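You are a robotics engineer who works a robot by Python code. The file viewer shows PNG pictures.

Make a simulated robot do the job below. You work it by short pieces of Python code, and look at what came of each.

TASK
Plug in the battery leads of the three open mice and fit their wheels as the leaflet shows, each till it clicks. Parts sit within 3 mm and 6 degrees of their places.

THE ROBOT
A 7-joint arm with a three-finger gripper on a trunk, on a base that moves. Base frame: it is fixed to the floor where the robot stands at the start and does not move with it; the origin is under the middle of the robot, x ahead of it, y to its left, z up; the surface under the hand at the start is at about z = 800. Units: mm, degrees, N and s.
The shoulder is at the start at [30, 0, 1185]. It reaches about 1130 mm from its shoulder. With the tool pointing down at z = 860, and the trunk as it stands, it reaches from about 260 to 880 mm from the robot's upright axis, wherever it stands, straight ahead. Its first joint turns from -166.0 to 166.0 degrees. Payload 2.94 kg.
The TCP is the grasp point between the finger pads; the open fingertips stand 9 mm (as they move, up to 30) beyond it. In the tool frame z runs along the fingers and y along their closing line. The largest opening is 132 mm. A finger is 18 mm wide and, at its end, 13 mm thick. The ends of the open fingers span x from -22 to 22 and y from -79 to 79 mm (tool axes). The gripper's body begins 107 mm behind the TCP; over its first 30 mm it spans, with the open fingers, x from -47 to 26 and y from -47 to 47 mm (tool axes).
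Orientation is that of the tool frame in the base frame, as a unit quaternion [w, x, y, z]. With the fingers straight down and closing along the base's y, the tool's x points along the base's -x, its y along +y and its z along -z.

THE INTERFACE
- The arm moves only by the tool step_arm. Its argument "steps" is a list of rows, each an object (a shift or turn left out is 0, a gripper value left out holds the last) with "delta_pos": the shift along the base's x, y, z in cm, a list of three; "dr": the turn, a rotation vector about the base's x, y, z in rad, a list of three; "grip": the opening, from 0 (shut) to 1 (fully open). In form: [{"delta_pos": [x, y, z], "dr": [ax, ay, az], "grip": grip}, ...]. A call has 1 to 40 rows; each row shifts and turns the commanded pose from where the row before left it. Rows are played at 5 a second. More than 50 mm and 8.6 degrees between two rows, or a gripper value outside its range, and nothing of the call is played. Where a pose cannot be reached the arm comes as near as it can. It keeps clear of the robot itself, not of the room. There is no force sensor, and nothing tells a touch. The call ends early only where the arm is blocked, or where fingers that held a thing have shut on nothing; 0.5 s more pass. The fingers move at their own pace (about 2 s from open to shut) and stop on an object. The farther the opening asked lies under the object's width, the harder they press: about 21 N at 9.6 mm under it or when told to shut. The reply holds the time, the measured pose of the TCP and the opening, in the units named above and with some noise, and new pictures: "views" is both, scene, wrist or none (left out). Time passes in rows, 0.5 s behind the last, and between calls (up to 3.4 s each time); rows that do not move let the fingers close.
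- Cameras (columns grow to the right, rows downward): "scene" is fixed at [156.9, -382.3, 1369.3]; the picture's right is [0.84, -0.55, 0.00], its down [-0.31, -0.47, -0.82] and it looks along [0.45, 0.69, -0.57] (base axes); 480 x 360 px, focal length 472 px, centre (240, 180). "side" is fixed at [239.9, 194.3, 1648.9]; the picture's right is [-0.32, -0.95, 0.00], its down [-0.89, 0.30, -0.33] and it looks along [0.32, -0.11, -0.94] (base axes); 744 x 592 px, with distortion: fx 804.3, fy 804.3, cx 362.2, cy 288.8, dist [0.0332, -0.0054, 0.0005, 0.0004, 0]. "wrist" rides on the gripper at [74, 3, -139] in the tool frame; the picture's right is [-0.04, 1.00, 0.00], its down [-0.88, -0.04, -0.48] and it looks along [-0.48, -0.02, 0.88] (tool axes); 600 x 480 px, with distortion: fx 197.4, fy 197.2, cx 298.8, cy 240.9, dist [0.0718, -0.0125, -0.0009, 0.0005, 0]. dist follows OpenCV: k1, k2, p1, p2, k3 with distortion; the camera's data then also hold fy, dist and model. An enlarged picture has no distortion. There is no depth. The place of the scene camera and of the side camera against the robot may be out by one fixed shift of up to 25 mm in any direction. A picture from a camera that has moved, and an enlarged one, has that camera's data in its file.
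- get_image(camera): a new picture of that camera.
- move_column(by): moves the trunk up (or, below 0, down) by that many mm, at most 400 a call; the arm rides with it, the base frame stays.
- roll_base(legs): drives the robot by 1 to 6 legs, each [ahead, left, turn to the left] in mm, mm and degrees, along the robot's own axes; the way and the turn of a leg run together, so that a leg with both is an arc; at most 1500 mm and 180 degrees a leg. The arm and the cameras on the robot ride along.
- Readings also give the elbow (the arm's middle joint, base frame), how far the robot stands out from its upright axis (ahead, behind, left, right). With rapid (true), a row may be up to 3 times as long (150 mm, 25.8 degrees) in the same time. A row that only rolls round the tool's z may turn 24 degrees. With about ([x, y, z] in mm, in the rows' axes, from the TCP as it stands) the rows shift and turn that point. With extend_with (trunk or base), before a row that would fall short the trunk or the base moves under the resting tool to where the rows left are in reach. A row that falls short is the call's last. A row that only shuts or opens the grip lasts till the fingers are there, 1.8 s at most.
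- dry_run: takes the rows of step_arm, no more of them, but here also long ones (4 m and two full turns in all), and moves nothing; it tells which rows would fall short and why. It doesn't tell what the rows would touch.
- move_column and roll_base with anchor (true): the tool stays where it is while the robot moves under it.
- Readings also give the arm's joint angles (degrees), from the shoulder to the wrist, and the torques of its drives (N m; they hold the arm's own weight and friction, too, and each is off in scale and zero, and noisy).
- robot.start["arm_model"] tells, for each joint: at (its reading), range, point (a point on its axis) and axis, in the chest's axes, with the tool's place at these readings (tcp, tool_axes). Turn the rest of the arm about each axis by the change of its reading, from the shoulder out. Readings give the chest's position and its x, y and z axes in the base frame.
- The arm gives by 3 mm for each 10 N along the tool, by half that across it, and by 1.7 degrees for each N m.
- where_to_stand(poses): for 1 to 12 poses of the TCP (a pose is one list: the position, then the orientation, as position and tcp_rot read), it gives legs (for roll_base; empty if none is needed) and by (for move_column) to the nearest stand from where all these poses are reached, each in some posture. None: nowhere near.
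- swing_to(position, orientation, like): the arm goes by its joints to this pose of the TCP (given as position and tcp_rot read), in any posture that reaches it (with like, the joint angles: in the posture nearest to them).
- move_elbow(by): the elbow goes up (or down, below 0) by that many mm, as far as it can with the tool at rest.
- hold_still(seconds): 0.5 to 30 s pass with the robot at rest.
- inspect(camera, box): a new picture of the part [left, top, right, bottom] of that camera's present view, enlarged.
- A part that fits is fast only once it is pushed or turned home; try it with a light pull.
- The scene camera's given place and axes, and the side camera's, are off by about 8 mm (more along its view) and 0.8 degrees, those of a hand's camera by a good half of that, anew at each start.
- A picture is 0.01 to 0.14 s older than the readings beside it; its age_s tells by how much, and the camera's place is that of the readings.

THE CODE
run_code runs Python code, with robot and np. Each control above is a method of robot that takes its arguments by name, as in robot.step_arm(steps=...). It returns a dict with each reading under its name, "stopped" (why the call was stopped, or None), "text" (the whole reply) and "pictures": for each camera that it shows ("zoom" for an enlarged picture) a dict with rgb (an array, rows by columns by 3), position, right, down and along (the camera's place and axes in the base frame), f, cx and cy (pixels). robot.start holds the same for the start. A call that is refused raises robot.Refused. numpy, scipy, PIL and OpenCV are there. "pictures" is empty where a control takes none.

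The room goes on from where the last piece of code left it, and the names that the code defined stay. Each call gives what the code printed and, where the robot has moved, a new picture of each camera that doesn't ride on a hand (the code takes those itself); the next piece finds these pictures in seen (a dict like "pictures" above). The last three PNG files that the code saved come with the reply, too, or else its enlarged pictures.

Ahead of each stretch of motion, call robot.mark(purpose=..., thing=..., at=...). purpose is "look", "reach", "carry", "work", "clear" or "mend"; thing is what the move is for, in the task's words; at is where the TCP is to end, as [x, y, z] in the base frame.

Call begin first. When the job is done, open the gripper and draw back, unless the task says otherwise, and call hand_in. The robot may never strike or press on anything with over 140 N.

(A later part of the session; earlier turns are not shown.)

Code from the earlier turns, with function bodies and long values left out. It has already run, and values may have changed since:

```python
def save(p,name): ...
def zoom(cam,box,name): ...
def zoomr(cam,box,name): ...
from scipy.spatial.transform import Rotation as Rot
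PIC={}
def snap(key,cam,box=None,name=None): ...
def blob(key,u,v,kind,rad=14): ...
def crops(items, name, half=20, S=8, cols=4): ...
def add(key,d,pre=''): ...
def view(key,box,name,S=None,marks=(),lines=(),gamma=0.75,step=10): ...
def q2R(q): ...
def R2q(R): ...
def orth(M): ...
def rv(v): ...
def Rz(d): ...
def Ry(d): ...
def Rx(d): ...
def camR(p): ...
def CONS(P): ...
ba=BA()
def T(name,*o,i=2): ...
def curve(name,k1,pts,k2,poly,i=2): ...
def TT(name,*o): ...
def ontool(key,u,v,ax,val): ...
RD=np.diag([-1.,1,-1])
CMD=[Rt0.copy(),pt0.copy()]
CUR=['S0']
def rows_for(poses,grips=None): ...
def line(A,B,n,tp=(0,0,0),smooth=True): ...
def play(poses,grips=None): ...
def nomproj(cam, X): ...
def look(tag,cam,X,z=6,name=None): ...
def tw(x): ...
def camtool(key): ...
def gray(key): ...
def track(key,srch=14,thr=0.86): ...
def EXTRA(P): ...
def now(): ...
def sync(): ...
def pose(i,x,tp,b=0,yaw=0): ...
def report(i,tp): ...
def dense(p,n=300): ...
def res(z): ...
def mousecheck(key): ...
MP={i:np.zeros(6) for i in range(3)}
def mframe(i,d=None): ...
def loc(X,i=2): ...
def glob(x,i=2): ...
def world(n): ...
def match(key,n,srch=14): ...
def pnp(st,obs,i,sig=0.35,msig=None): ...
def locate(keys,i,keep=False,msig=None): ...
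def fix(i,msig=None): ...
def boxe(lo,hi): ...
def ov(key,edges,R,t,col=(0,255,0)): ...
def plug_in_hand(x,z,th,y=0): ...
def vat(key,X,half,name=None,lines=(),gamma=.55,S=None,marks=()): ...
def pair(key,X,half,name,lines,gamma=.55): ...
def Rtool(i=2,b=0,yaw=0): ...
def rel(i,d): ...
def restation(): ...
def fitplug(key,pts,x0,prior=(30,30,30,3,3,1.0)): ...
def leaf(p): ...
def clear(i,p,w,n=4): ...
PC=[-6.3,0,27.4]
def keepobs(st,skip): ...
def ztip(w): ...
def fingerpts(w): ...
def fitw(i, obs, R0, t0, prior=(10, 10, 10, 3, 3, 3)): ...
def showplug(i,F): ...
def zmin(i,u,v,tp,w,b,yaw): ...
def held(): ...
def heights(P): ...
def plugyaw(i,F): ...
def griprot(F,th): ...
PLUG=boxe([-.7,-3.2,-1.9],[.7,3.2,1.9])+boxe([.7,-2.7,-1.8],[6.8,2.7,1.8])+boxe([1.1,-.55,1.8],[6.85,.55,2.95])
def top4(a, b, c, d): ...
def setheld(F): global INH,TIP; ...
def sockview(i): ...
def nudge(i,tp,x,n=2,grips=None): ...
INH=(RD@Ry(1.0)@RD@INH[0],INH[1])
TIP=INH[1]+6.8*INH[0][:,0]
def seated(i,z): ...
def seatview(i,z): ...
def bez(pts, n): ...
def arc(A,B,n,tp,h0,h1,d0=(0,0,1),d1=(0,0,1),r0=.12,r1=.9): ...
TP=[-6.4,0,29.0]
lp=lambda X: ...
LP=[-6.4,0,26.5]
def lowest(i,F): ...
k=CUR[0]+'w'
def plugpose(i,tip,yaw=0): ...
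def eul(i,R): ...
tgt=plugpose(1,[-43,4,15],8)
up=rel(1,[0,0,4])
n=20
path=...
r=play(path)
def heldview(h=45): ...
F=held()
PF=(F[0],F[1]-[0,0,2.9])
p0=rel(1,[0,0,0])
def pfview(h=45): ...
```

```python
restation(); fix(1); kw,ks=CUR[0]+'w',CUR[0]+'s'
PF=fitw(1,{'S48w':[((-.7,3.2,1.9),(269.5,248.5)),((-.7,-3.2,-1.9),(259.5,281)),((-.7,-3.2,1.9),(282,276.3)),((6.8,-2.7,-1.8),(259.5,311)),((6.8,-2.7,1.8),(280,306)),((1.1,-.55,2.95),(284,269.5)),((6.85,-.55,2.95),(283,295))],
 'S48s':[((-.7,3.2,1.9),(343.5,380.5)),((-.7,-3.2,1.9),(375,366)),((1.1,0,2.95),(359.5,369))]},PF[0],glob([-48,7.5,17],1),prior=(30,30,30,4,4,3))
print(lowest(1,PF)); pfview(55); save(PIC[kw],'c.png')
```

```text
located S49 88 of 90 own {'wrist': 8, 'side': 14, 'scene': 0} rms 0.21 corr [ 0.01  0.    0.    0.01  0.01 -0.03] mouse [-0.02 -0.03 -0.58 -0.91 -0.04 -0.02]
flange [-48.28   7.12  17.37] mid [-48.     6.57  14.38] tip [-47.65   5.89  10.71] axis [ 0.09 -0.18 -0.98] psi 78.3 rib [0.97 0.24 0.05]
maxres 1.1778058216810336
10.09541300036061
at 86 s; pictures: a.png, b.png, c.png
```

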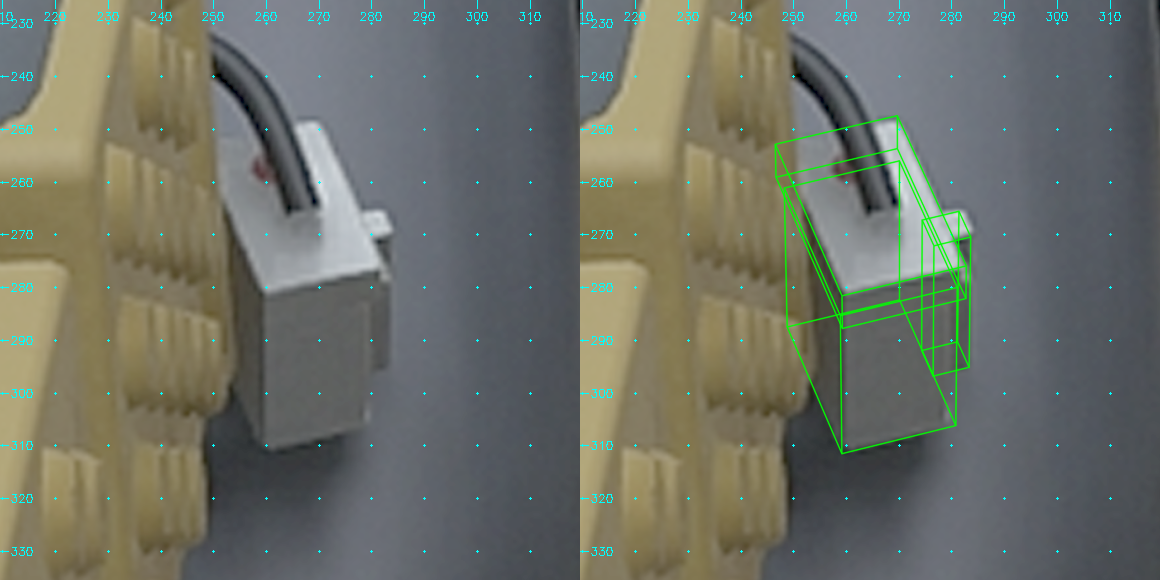

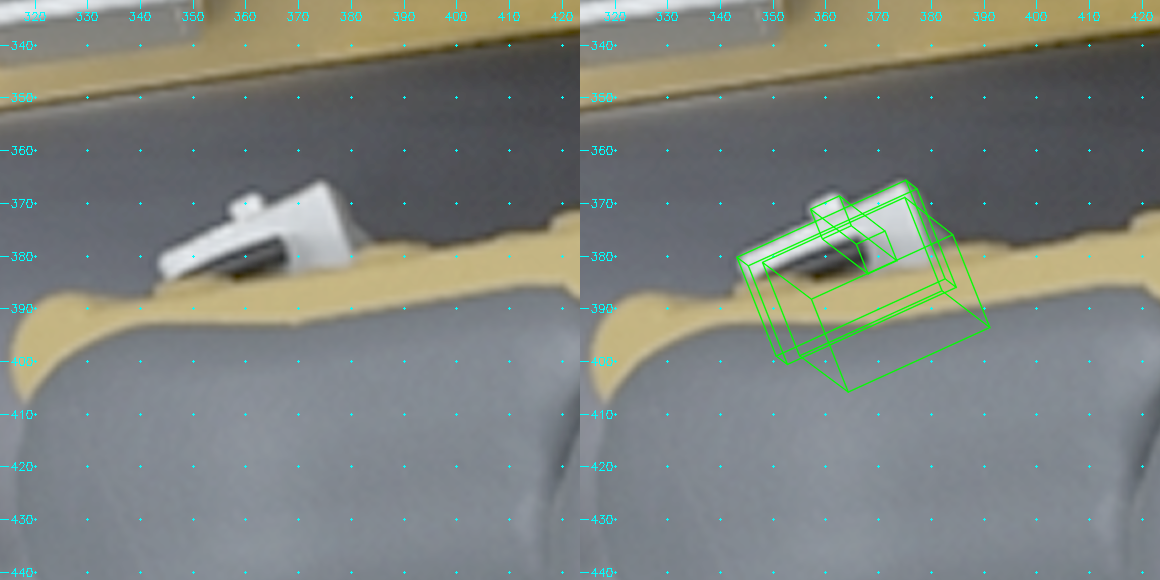

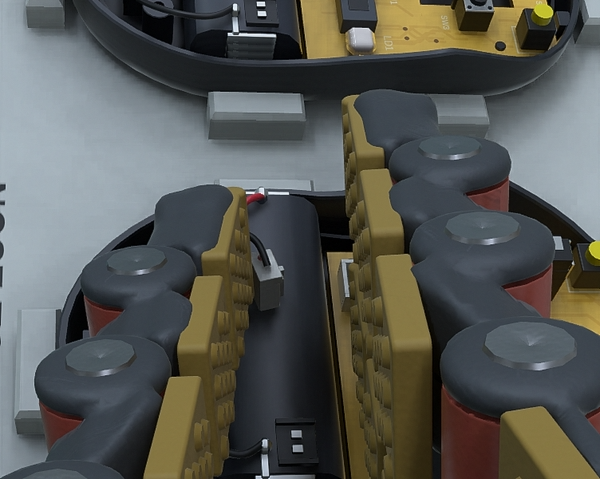

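```python
sync(); R,t=now(); p1=rel(1,[3,0,0]); p2=rel(1,[6,-0.5,0.3]); print(clear(1,p1,15),clear(1,p2,15))
LP=[-6.4,0,26.7]
hov=pose(1,[-43,6,26],LP,b=19,yaw=14); d0=-R[:,2]*0.5+np.array([0,0,.7])
path=[p1,p2]+arc(p2,hov,20,LP,16,6,d0=d0,r0=.2,r1=1)
cl=[clear(1,p,15,1)[0] for p in path]; print(cl); assert min(cl)[0]>0.5
print(max(np.degrees(np.linalg.norm(r['dr'])) for r in rows_for(path)))
Q=PF[1]+ba.mouse(1)[0]@np.array([6,-.5,0]); print([round(float(np.linalg.norm(fingerpts(15)@p[0].T+p[1]-Q,axis=1).min()),1) for p in path])
```

```text
[(1.1, 'bat'), (1.7, 'chip'), (4.7, 'pcb'), (9.6, 'recv')] [(1.3, 'bat'), (2.0, 'chip'), (5.0, 'pcb'), (8.3, 'sc')]
[(1.1, 'bat'), (1.3, 'bat'), (1.5, 'bat'), (1.9, 'bat'), (2.6, 'bat'), (3.6, 'bat'), (4.8, 'bat'), (6.2, 'bat'), (7.5, 'bat'), (8.8, 'bat'), (10.3, 'bat'), (12.1, 'bat'), (13.8, 'bat'), (14.8, 'bat'), (15.3, 'bat'), (15.4, 'bat'), (14.9, 'bat'), (14.2, 'bat'), (12.7, 'bat'), (11.6, 'bat'), (10.9, 'bat'), (10.7, 'bat')]
13.077554542688034
[5.1, 2.2, 2.3, 2.4, 2.4, 2.8, 3.5, 4.6, 6.4, 8.5, 11.0, 13.5, 15.0, 15.0, 14.0, 13.2, 12.3, 11.3, 10.5, 9.9, 9.6, 9.5]
at 86 s; pictures: none, as the robot has not moved
```

```python
def resample(A,path,n,tp,wrot=0.5):
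    # re-time a path evenly (eased) by shift of tp plus weighted turn
    tp=np.array(tp,float); P=[A]+list(path); X=np.array([t+R@tp for R,t in P])
    d=[np.hypot(np.linalg.norm(X[j+1]-X[j]),wrot*np.degrees(Rot.from_matrix(P[j+1][0]@P[j][0].T).magnitude()))+1e-9 for j in range(len(P)-1)]
    L=np.r_[0,np.cumsum(d)]; s=np.arange(1,n+1)/n; e=(0.6*(1-np.cos(np.pi*s))/2+0.4*s)*L[-1]; out=[]
    for q in e:
        j=min(np.searchsorted(L,q)-1,len(P)-2); f=(q-L[j])/(L[j+1]-L[j])
        R=rv(f*Rot.from_matrix(P[j+1][0]@P[j][0].T).as_rotvec())@P[j][0]; out.append((R,X[j]*(1-f)+X[j+1]*f-R@tp))
    return out
path=[p1,p2]+resample(p2,arc(p2,hov,60,LP,16,6,d0=d0,r0=.2,r1=1),22,LP)
assert max(np.degrees(np.linalg.norm(r['dr'])) for r in rows_for(path))<8.5
robot.mark(purpose='reach',thing='battery lead plug of the middle mouse',at=(hov[1]-[0,0,10]).tolist())
play(path); fix(1); report(1,LP); PF=(PF[0],Q); pfview(55)
```

```text
S50 t 91.6 stopped None pos [559.2, 202.2, 863.4] err [ 0.63  0.29 -0.43] [0.09 0.14 0.17] w 15.1 tq [0.29, -32.42, -22.07, -8.14, 0.26, 0.61, -0.13]
located S50 134 of 135 own {'wrist': 27, 'side': 14, 'scene': 6} rms 0.21 corr [-0.06 -0.11  0.09  0.38  0.92  0.43] mouse [ 0.04 -0.06 -0.56 -0.91 -0.03 -0.  ]
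point [-42.21   7.4   25.98] yaw,b,roll [13.7  19.02  0.04] | true-cmd [0.78 1.36 0.  ] [0.04 0.02 0.26]
at 92 s; pictures: scene, side, a.png, b.png, c.png
```

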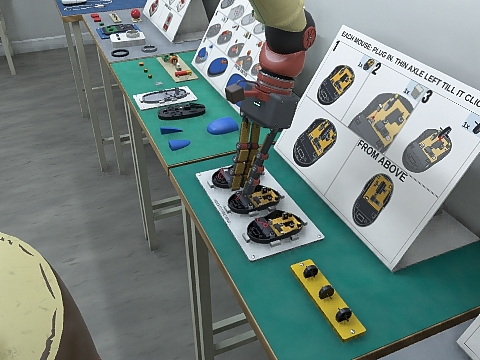

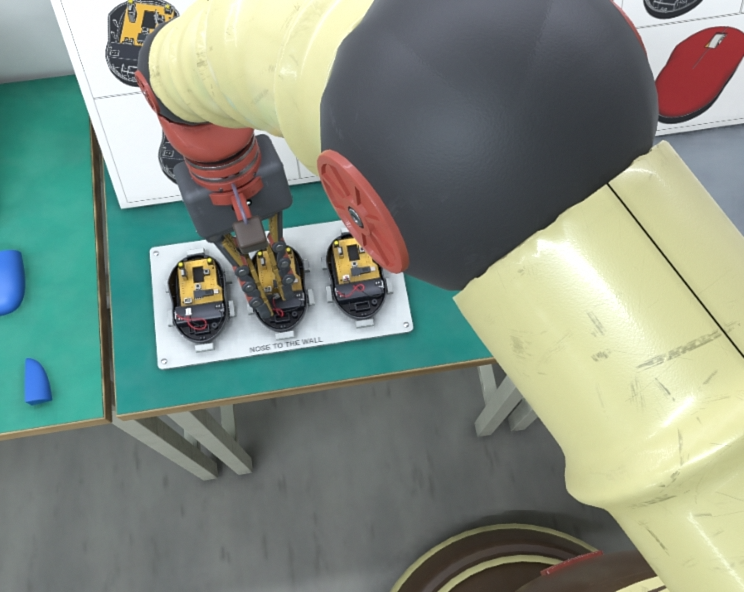

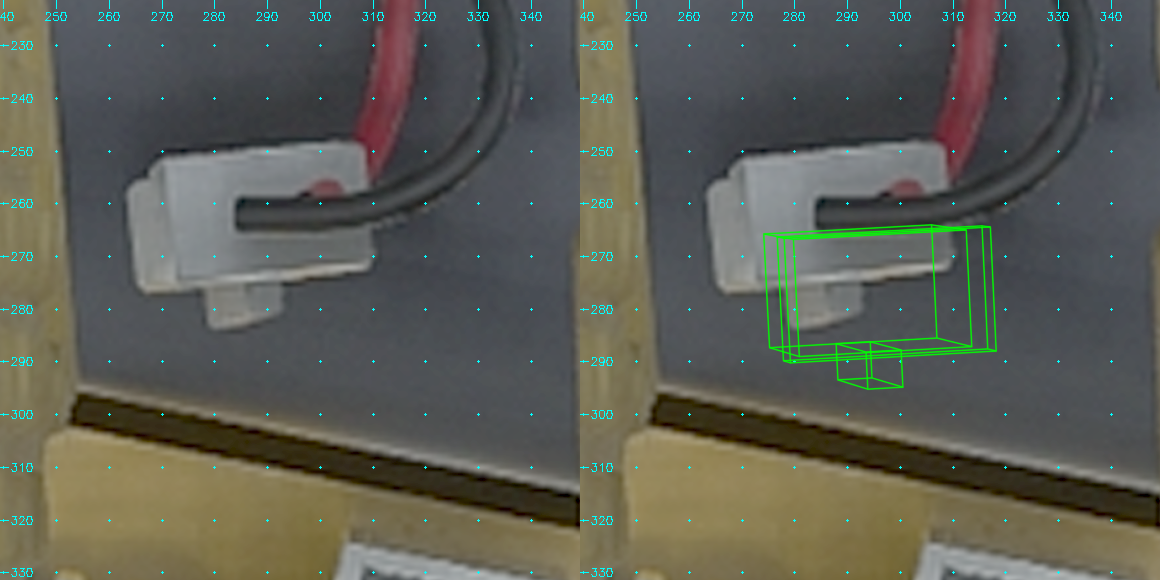

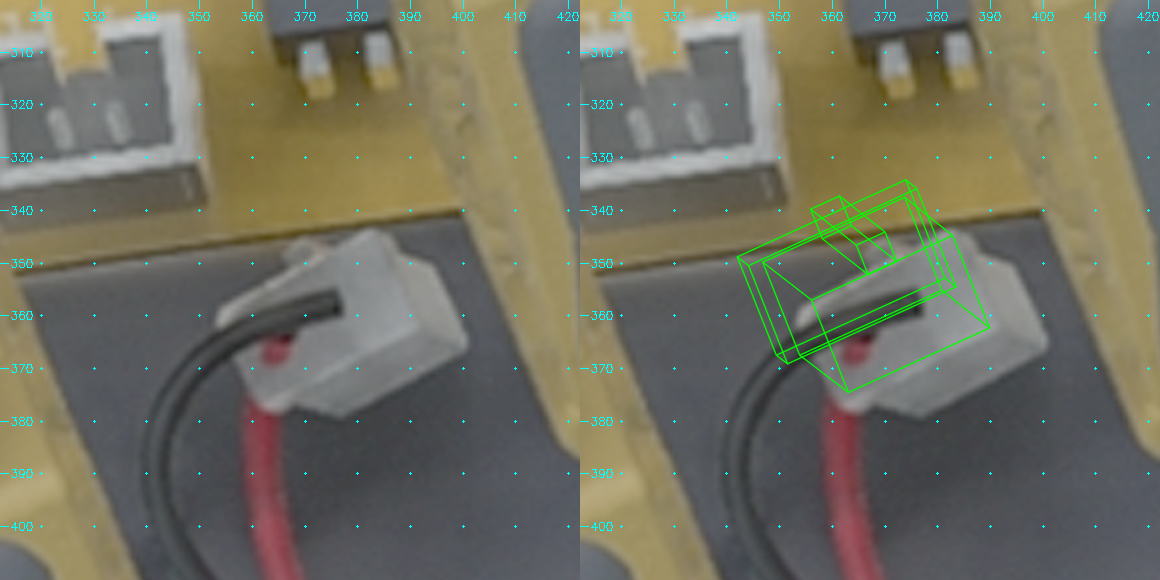

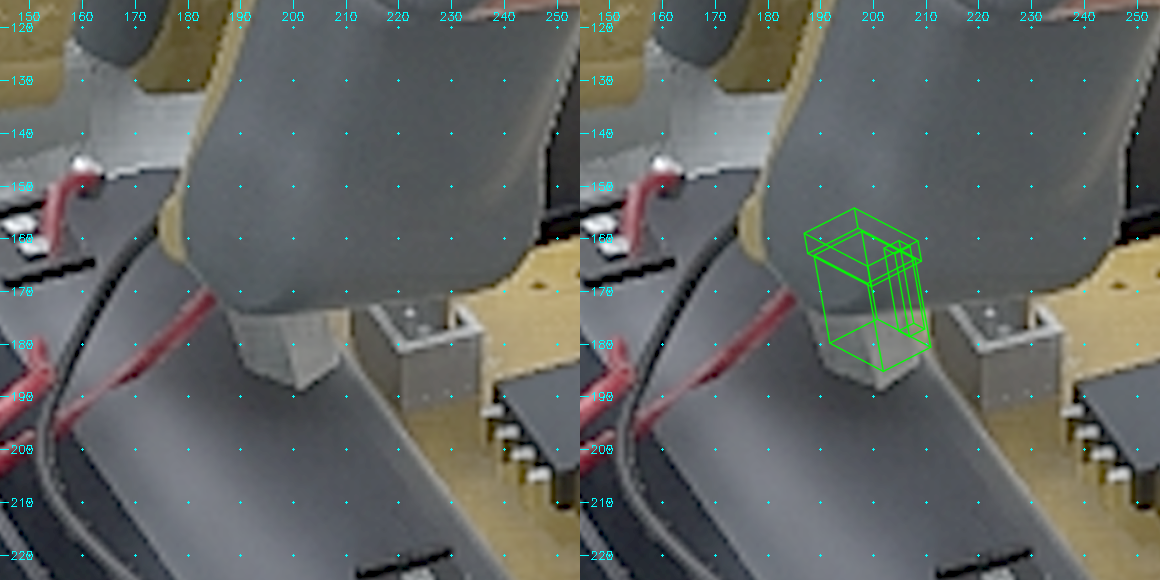

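```python
PF=fitw(1,{'S50w':top4((270.5,250.7),(308.5,247.5),(310.5,271),(272.3,274.2))+[((6.8,-2.7,-1.8),(263.3,256)),((6.8,-2.7,1.8),(265.3,277.3)),((6.85,-.55,2.95),(279,284)),((1.1,.55,2.95),(293,280.5))],
 'S50s':[((-.7,-3.2,1.9),(384,343.3)),((-.7,3.2,1.9),(353,359)),((-.7,-3.2,-1.9),(391.7,362.5)),((6.8,-2.7,-1.8),(401.5,366)),((6.8,2.7,-1.8),(376.3,379.5))],
 'S50c':[((6.8,-2.7,-1.8),(201.3,189.3)),((6.8,-2.7,1.8),(209.5,184)),((6.8,2.7,-1.8),(190.3,185))]},*PF,prior=(30,30,30,4,4,3))
print(plugyaw(1,PF),eul(1,griprot(PF,70)))
G=loc(PF[1]+1.6*PF[0][:,0],1)
for b in(10,14,18):
    for roll in(0,-5,-10,-15):
        R=Rtool(1,0,plugyaw(1,PF))@RD@Rx(roll)@Ry(b)@RD; p=(R,glob(G,1)-R@np.array(LP)); print(b,roll,clear(1,p,11,2),clear(1,p,6.4,2),Rot.from_matrix(RD@R.T@PF[0]).as_euler('YZX',degrees=True))
```

```text
flange [-44.44   4.94  17.34] mid [-43.76   4.26  14.45] tip [-42.92   3.42  10.89] axis [ 0.22 -0.22 -0.95] psi 71.6 rib [0.94 0.29 0.15]
maxres 0.7725085248195
14.606593210434426 [ 11.03  10.3  -16.3 ]
10 0 [(2.1, 'bat'), (4.4, 'blockL')] [(2.7, 'bat'), (6.3, 'sock')] [ 70.36 -15.82  -2.63]
10 -5 [(1.1, 'bat'), (3.0, 'blockL')] [(1.9, 'bat'), (5.4, 'sock')] [ 70.56 -10.89  -1.78]
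10 -10 [(0.1, 'bat'), (1.6, 'blockL')] [(1.0, 'bat'), (4.3, 'blockL')] [70.68 -5.95 -0.96]
10 -15 [(-1.0, 'bat'), (0.3, 'blockL')] [(0.1, 'bat'), (3.0, 'blockL')] [70.73 -1.02 -0.15]
14 0 [(1.6, 'bat'), (4.6, 'blockL')] [(2.2, 'bat'), (5.3, 'sock')] [ 66.36 -15.82  -2.63]
14 -5 [(0.5, 'bat'), (3.2, 'blockL')] [(1.4, 'bat'), (4.4, 'sock')] [ 66.56 -10.89  -1.78]
14 -10 [(-0.5, 'bat'), (1.8, 'blockL')] [(0.5, 'bat'), (3.7, 'sock')] [66.68 -5.95 -0.96]
14 -15 [(-1.5, 'bat'), (0.5, 'blockL')] [(-0.4, 'bat'), (2.7, 'sock')] [66.73 -1.02 -0.15]
18 0 [(0.8, 'bat'), (3.9, 'sock')] [(1.5, 'bat'), (4.2, 'sock')] [ 62.36 -15.82  -2.63]
18 -5 [(-0.2, 'bat'), (3.2, 'sock')] [(0.7, 'bat'), (3.4, 'sock')] [ 62.56 -10.89  -1.78]
18 -10 [(-1.2, 'bat'), (2.0, 'blockL')] [(-0.1, 'bat'), (2.5, 'sock')] [62.68 -5.95 -0.96]
18 -15 [(-2.2, 'bat'), (0.6, 'blockL')] [(-1.0, 'bat'), (1.8, 'sock')] [62.73 -1.02 -0.15]
at 92 s; pictures: none, as the robot has not moved
```

```python
sync(); R=Rtool(1,0,plugyaw(1,PF)-1)@RD@Rx(-9)@Ry(13)@RD; FL=np.array([-6.3,0.3,25.4]); g3=(R,PF[1]-R@FL); print(clear(1,g3,11.5))
path=resample(CMD,arc(CMD,g3,30,LP,0.01,5,r0=0,r1=.6),6,LP)
play(path,[11.5]+[None]*5); fix(1); report(1,LP); R,t=now(); print('flange in tool',(PF[1]-t)@R, clear(1,now(),11.5)); pfview(55)
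```

```text
[(-0.0, 'bat'), (2.1, 'blockL'), (3.8, 'sock'), (8.3, 'pcb')]
S51 t 93.1 stopped None pos [553.6, 203.7, 855.5] err [-0.06 -0.99  1.75] [ 0.05 -0.15  0.08] w 10.7 tq [0.69, -31.68, -22.29, -8.37, 0.05, 0.65, -0.03]
located S51 129 of 129 own {'wrist': 21, 'side': 5, 'scene': 6} rms 0.22 corr [-0.13  0.01 -0.07  0.06 -0.09 -0.24] mouse [ 0.03 -0.06 -0.55 -0.89 -0.01 -0.03]
point [-44.28   3.3   17.67] yaw,b,roll [10.96 12.7  -9.32] | true-cmd [ 0.25 -1.09  1.52] [-0.08 -0.14  0.01]
flange in tool [-6.6   1.65 26.69] [(1.6, 'bat'), (3.8, 'blockL'), (5.2, 'sock'), (9.9, 'pcb')]
at 93 s; pictures: scene, side, a.png, b.png, c.png
```

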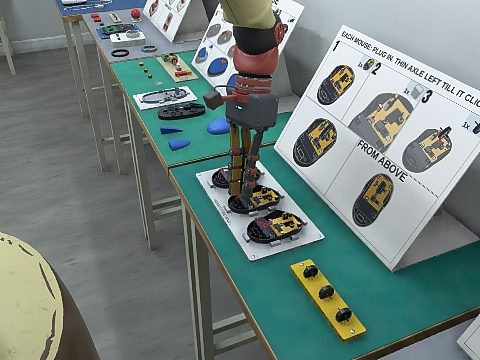

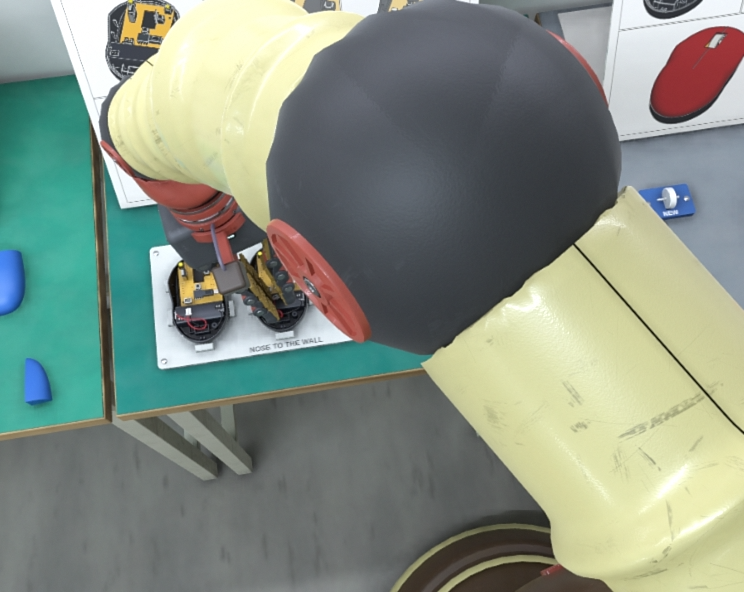

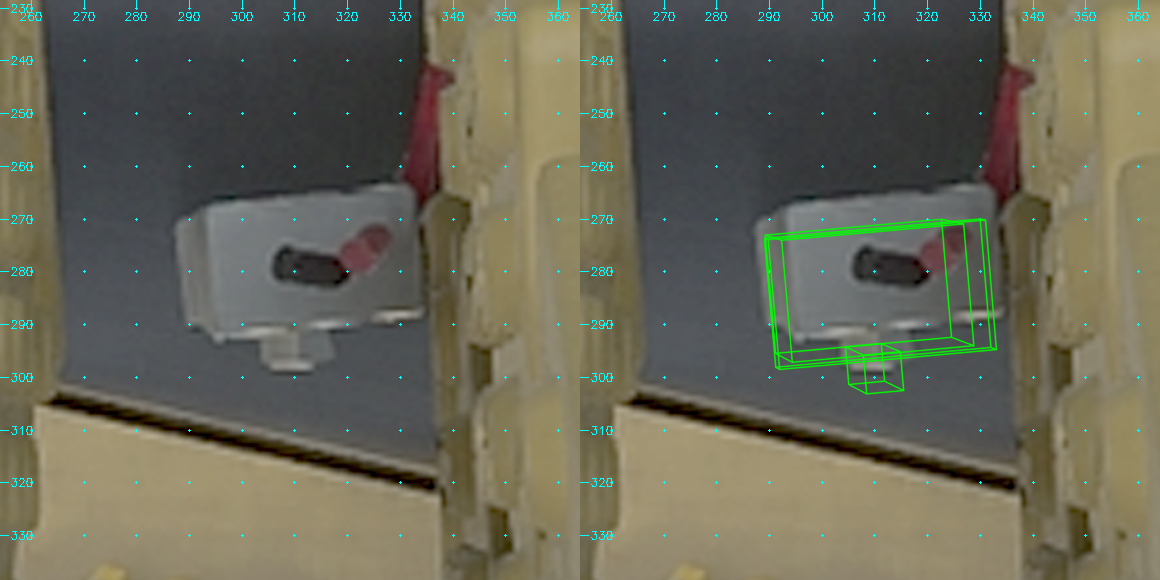

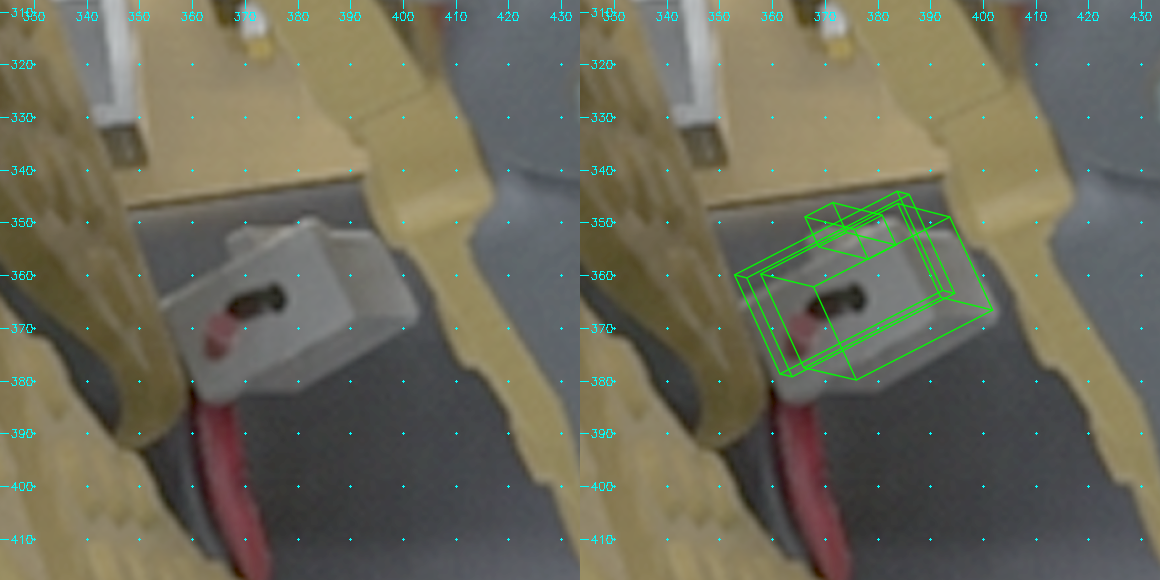

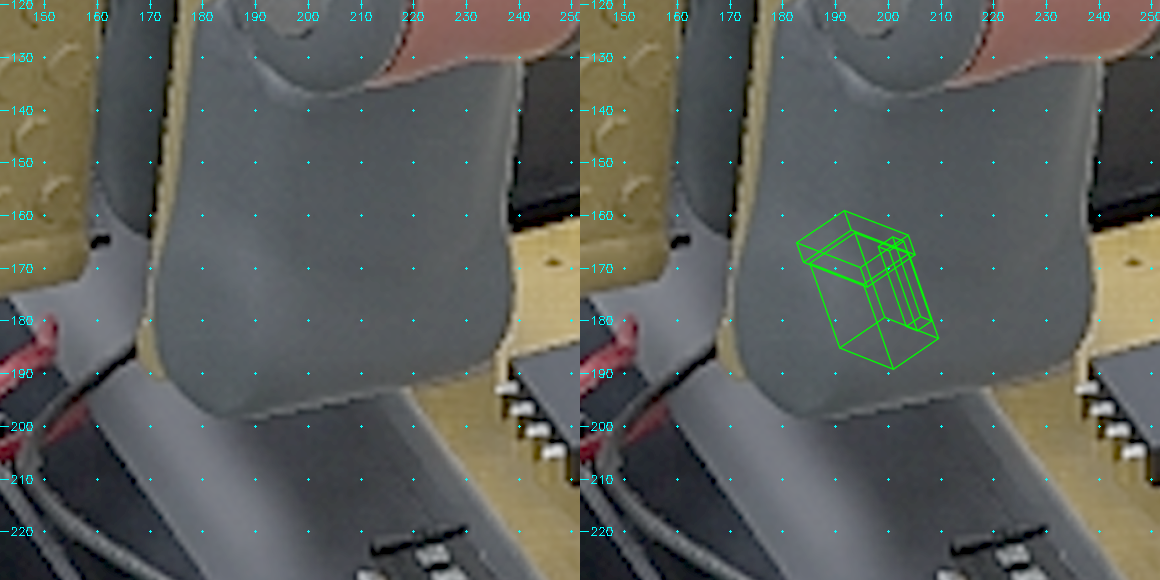

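```python
PF=fitw(1,{'S51w':top4((292.8,267.3),(333,262.7),(335.3,287),(295.3,291.3))+[((6.8,-2.7,-1.8),(287.3,271)),((6.8,-2.7,1.8),(290,291.5)),((6.85,-.55,2.95),(304.3,298.5))],
 'S51s':[((-.7,-3.2,1.9),(382,349)),((-.7,3.2,-1.9),(361.5,384.5)),((-.7,-3.2,-1.9),(391,367.5)),((6.8,-2.7,-1.8),(403.5,368.3)),((6.8,2.7,-1.8),(378.5,382)),((6.8,-2.7,1.8),(395,352))]},*PF,prior=(30,30,30,4,4,3))
R,t=now(); print((PF[1]-t)@R,Rot.from_matrix(RD@R.T@PF[0]).as_euler('YZX',degrees=True),plugyaw(1,PF))
for b in(4,7,10):
    for roll in(-9,-12,-15):
        R=Rtool(1,0,15)@RD@Rx(roll)@Ry(b)@RD; p=(R,PF[1]-R@np.array([-6.2,.8,25.2])); print(b,roll,clear(1,p,10.7,2),clear(1,p,6.4,2),Rot.from_matrix(RD@R.T@PF[0]).as_euler('YZX',degrees=True))
restation(); fix(1); pfview(55)
```

```text
flange [-45.55   5.1   17.4 ] mid [-44.64   4.2   14.63] tip [-43.53   3.1   11.23] axis [ 0.3  -0.29 -0.91] psi 65.3 rib [0.93 0.32 0.2 ]
maxres 1.2437056208979698
[-5.59  2.06 26.82] [ 64.13 -11.99  -3.82] 14.728266838769908
4 -9 [(1.2, 'bat'), (1.8, 'blockL')] [(2.0, 'bat'), (4.5, 'blockL')] [ 73.51 -12.39  -2.44]
4 -12 [(0.7, 'bat'), (1.1, 'blockL')] [(1.6, 'bat'), (3.8, 'blockL')] [73.64 -9.46 -1.78]
4 -15 [(0.1, 'bat'), (0.4, 'blockL')] [(1.1, 'bat'), (3.0, 'blockL')] [73.72 -6.53 -1.13]
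7 -9 [(0.8, 'bat'), (1.9, 'blockL')] [(1.6, 'bat'), (4.6, 'blockL')] [ 70.51 -12.39  -2.44]
7 -12 [(0.2, 'bat'), (1.1, 'blockL')] [(1.1, 'bat'), (3.8, 'blockL')] [70.64 -9.46 -1.78]
7 -15 [(-0.4, 'bat'), (0.4, 'blockL')] [(0.6, 'bat'), (3.1, 'blockL')] [70.72 -6.53 -1.13]
10 -9 [(0.3, 'bat'), (1.9, 'blockL')] [(1.2, 'bat'), (4.7, 'blockL')] [ 67.51 -12.39  -2.44]
10 -12 [(-0.3, 'bat'), (1.2, 'blockL')] [(0.7, 'bat'), (3.9, 'blockL')] [67.64 -9.46 -1.78]
10 -15 [(-0.8, 'bat'), (0.4, 'blockL')] [(0.3, 'bat'), (3.2, 'blockL')] [67.72 -6.53 -1.13]
located S52 128 of 128 own {'wrist': 20, 'side': 5, 'scene': 6} rms 0.23 corr [-0.01 -0.01 -0.   -0.    0.01 -0.01] mouse [ 0.04 -0.06 -0.55 -0.89 -0.01 -0.03]
at 93 s; pictures: a.png, b.png, c.png
```

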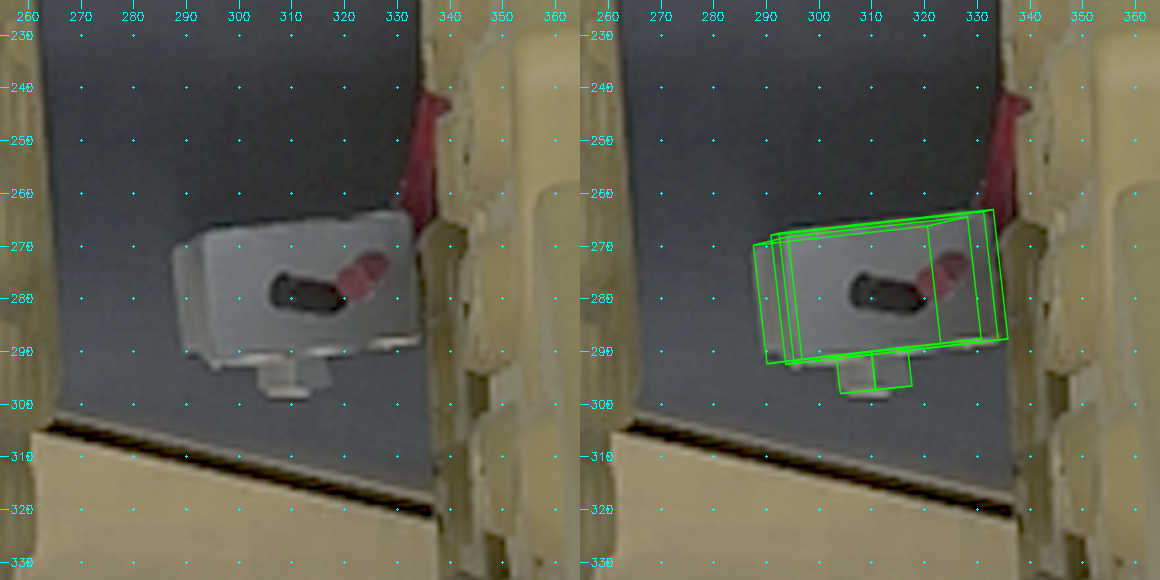

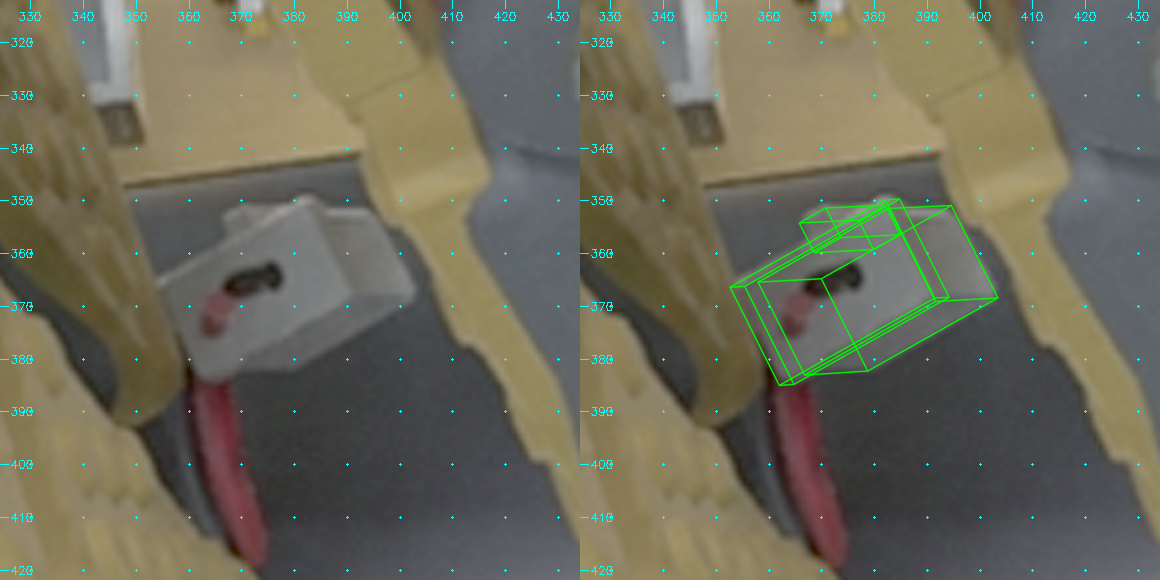

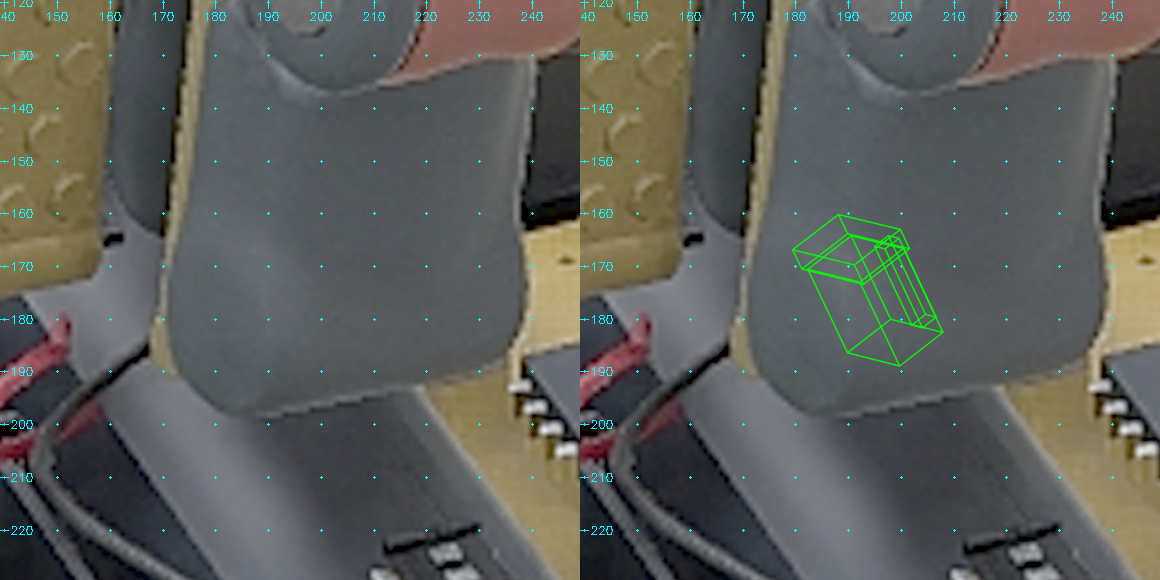

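```python
sync(); R=Rtool(1,0,14)@RD@Rx(-13)@Ry(7)@RD; g3=(R,PF[1]-R@np.array([-6.4,.6,25.2]))
path=line(CMD,g3,3,LP); path[0]=(path[0][0],path[0][1]+[0,0,.4]); path[1]=(path[1][0],path[1][1]+[0,0,.6])
play(path); fix(1); report(1,LP); R,t=now(); print('flange in tool',(PF[1]-t)@R, clear(1,now(),10.7)); pfview(55)
```

```text
S53 t 94.0 stopped None pos [548.4, 207.6, 854.1] err [-1.26  1.33  0.95] [-0.01  0.03  0.01] w 10.2 tq [1.42, -28.6, -20.66, -8.47, -0.29, 0.17, -0.09]
located S53 120 of 120 own {'wrist': 22, 'side': 0, 'scene': 8} rms 0.24 corr [ 0.04  0.04  0.07  0.9  -0.25 -1.03] mouse [ 0.04 -0.01 -0.18 -0.5  -0.25 -0.08]
point [-46.44   5.52  16.03] yaw,b,roll [ 11.95   6.89 -13.06] | true-cmd [-0.56  1.02 -0.09] [0.03 0.07 0.08]
flange in tool [-6.72 -0.52 25.32] [(-0.2, 'bat'), (0.7, 'blockL'), (2.4, 'termL'), (5.2, 'sock')]
at 94 s; pictures: scene, side, a.png, b.png, c.png
```

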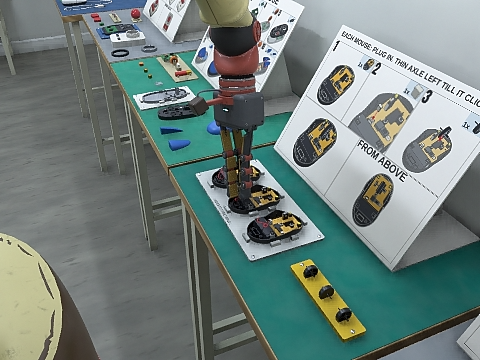

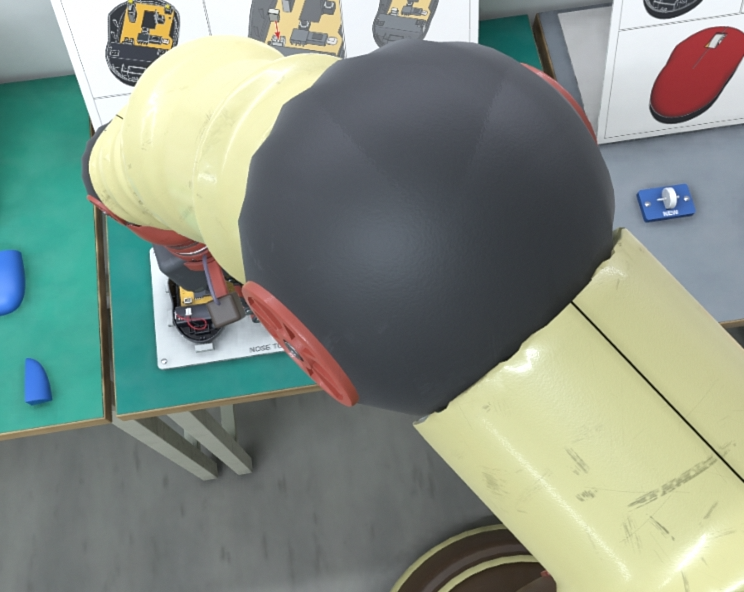

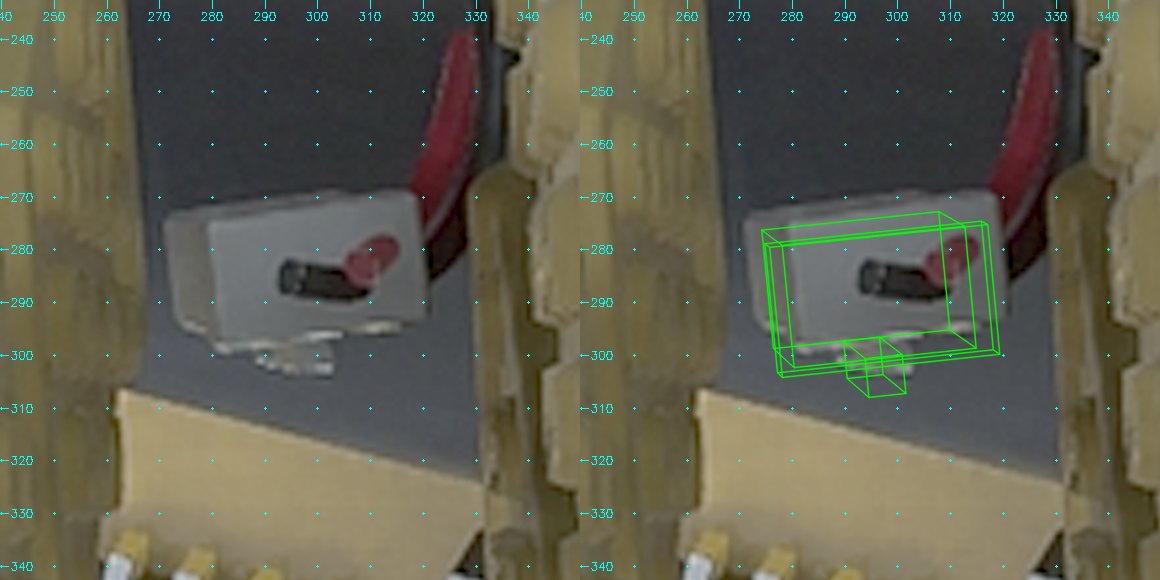

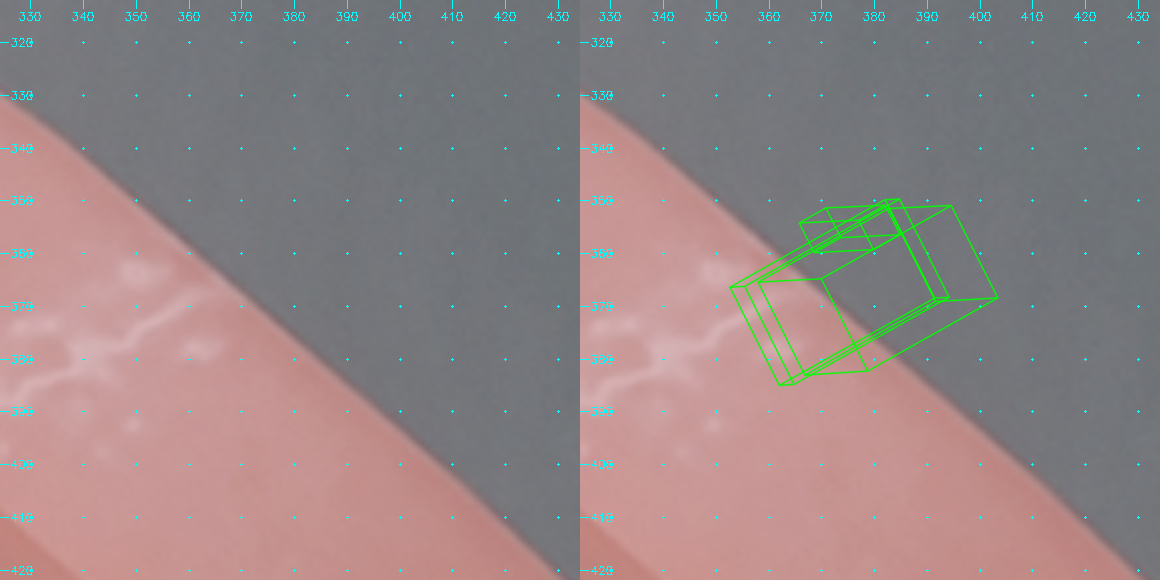

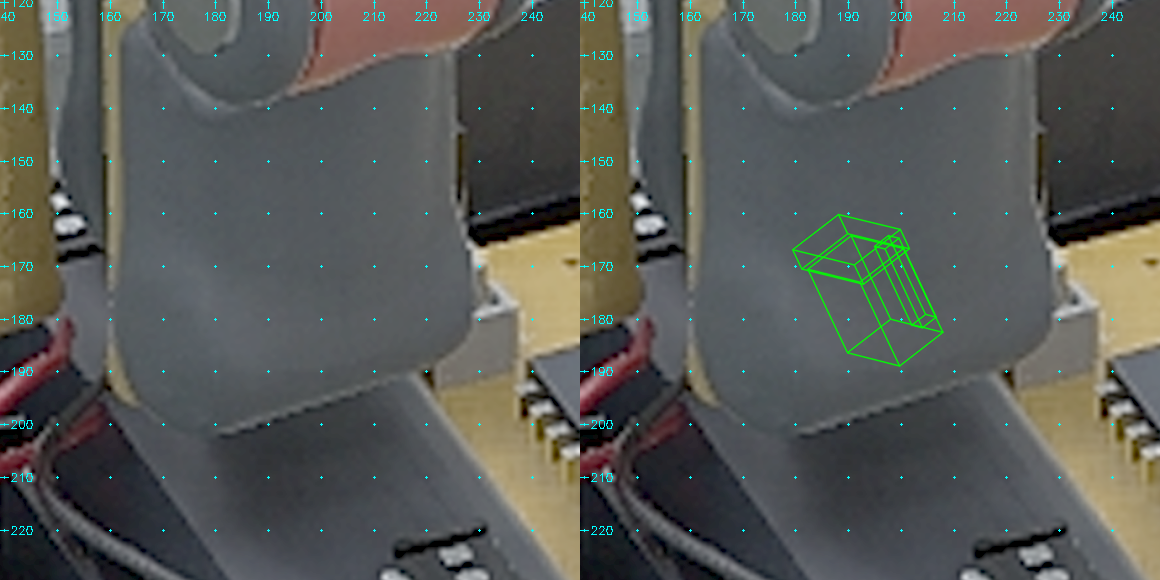

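```python
print(CUR, [k for k in PIC if k.startswith(CUR[0])])
report(1,TP); showplug(1,PF); print(PLUG if np.size(PLUG)<60 else np.shape(PLUG))
pfview()
```

```text
['S53'] ['S53w', 'S53w1', 'S53w2', 'S53w3', 'S53c', 'S53s', 'S53w4']
point [-46.59   4.95  13.8 ] yaw,b,roll [ 11.95   6.89 -13.06] | true-cmd [-0.56  1.02 -0.09] [0.03 0.07 0.08]
flange [-45.92   5.43  17.44] mid [-45.01   4.53  14.67] tip [-43.91   3.42  11.26] axis [ 0.3  -0.3  -0.91] psi 65.3 rib [0.93 0.32 0.2 ]
(36, 2, 3)
at 94 s; pictures: a.png, b.png, c.png
```

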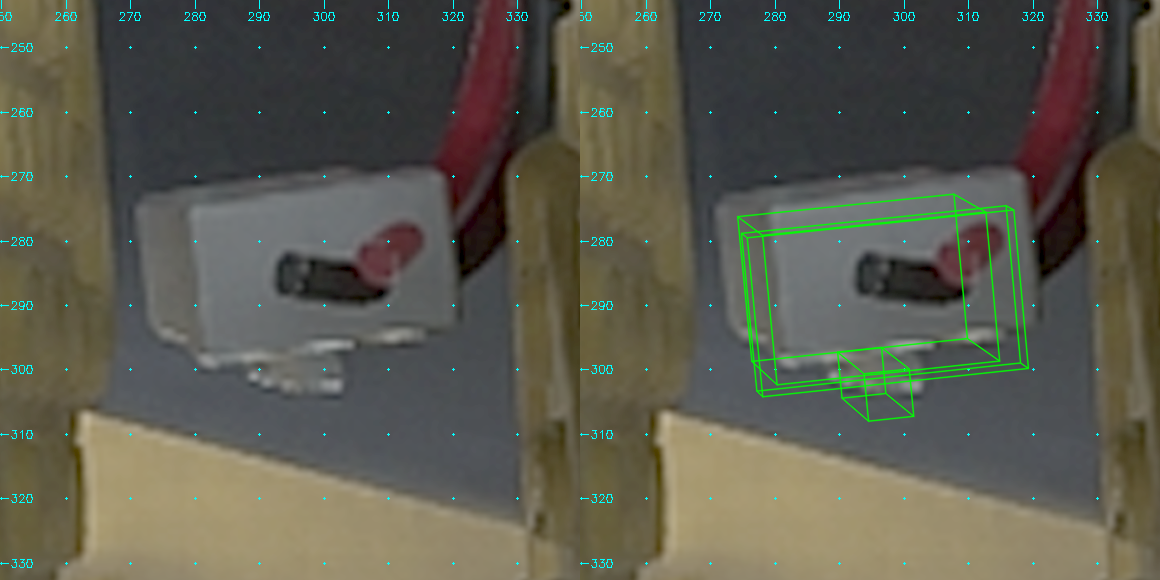

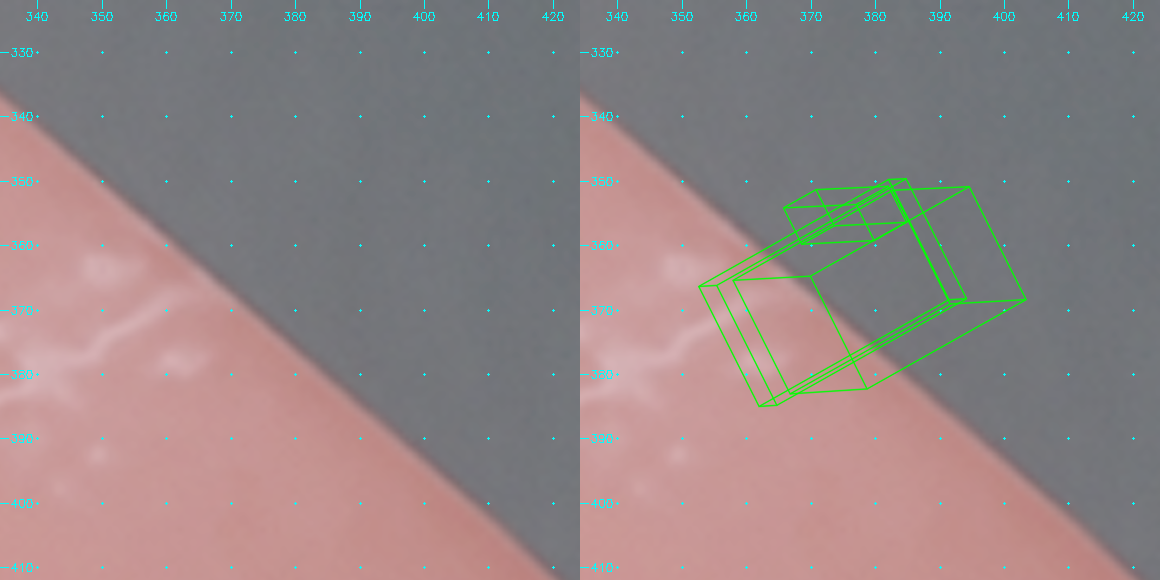

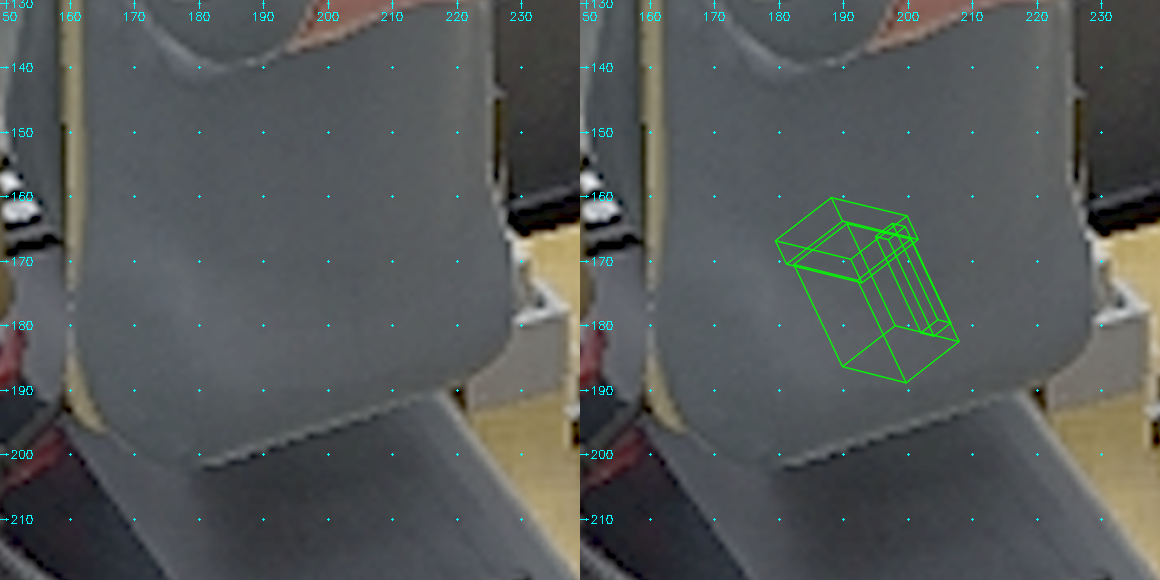

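```python
robot.mark(purpose='reach',thing='battery lead plug of the middle mouse',at=now()[1].tolist())
r=play([(CMD[0].copy(),CMD[1].copy())]*2,[1.8,None])
fix(1); report(1,TP)
k=CUR[0]+'w'; view(k,[250,240,350,330],'a.png')
```

```text
S54 t 95.1 stopped None pos [550.1, 205.7, 852.5] err [ 0.44 -0.57 -0.65] [-0.01  0.14 -0.01] w 6.9 tq [-0.02, -30.79, -22.7, -8.18, -0.06, 0.59, -0.01]
located S54 124 of 125 own {'wrist': 21, 'side': 0, 'scene': 9} rms 0.23 corr [-0.01  0.07  0.1  -0.53  0.93 -0.19] mouse [ 0.06 -0.02 -0.18 -0.22 -0.66 -0.1 ]
point [-46.55   4.66  13.07] yaw,b,roll [ 11.96   7.03 -13.11] | true-cmd [-0.24  0.31 -0.85] [-0.02  0.21  0.09]
at 95 s; pictures: scene, side, a.png
```

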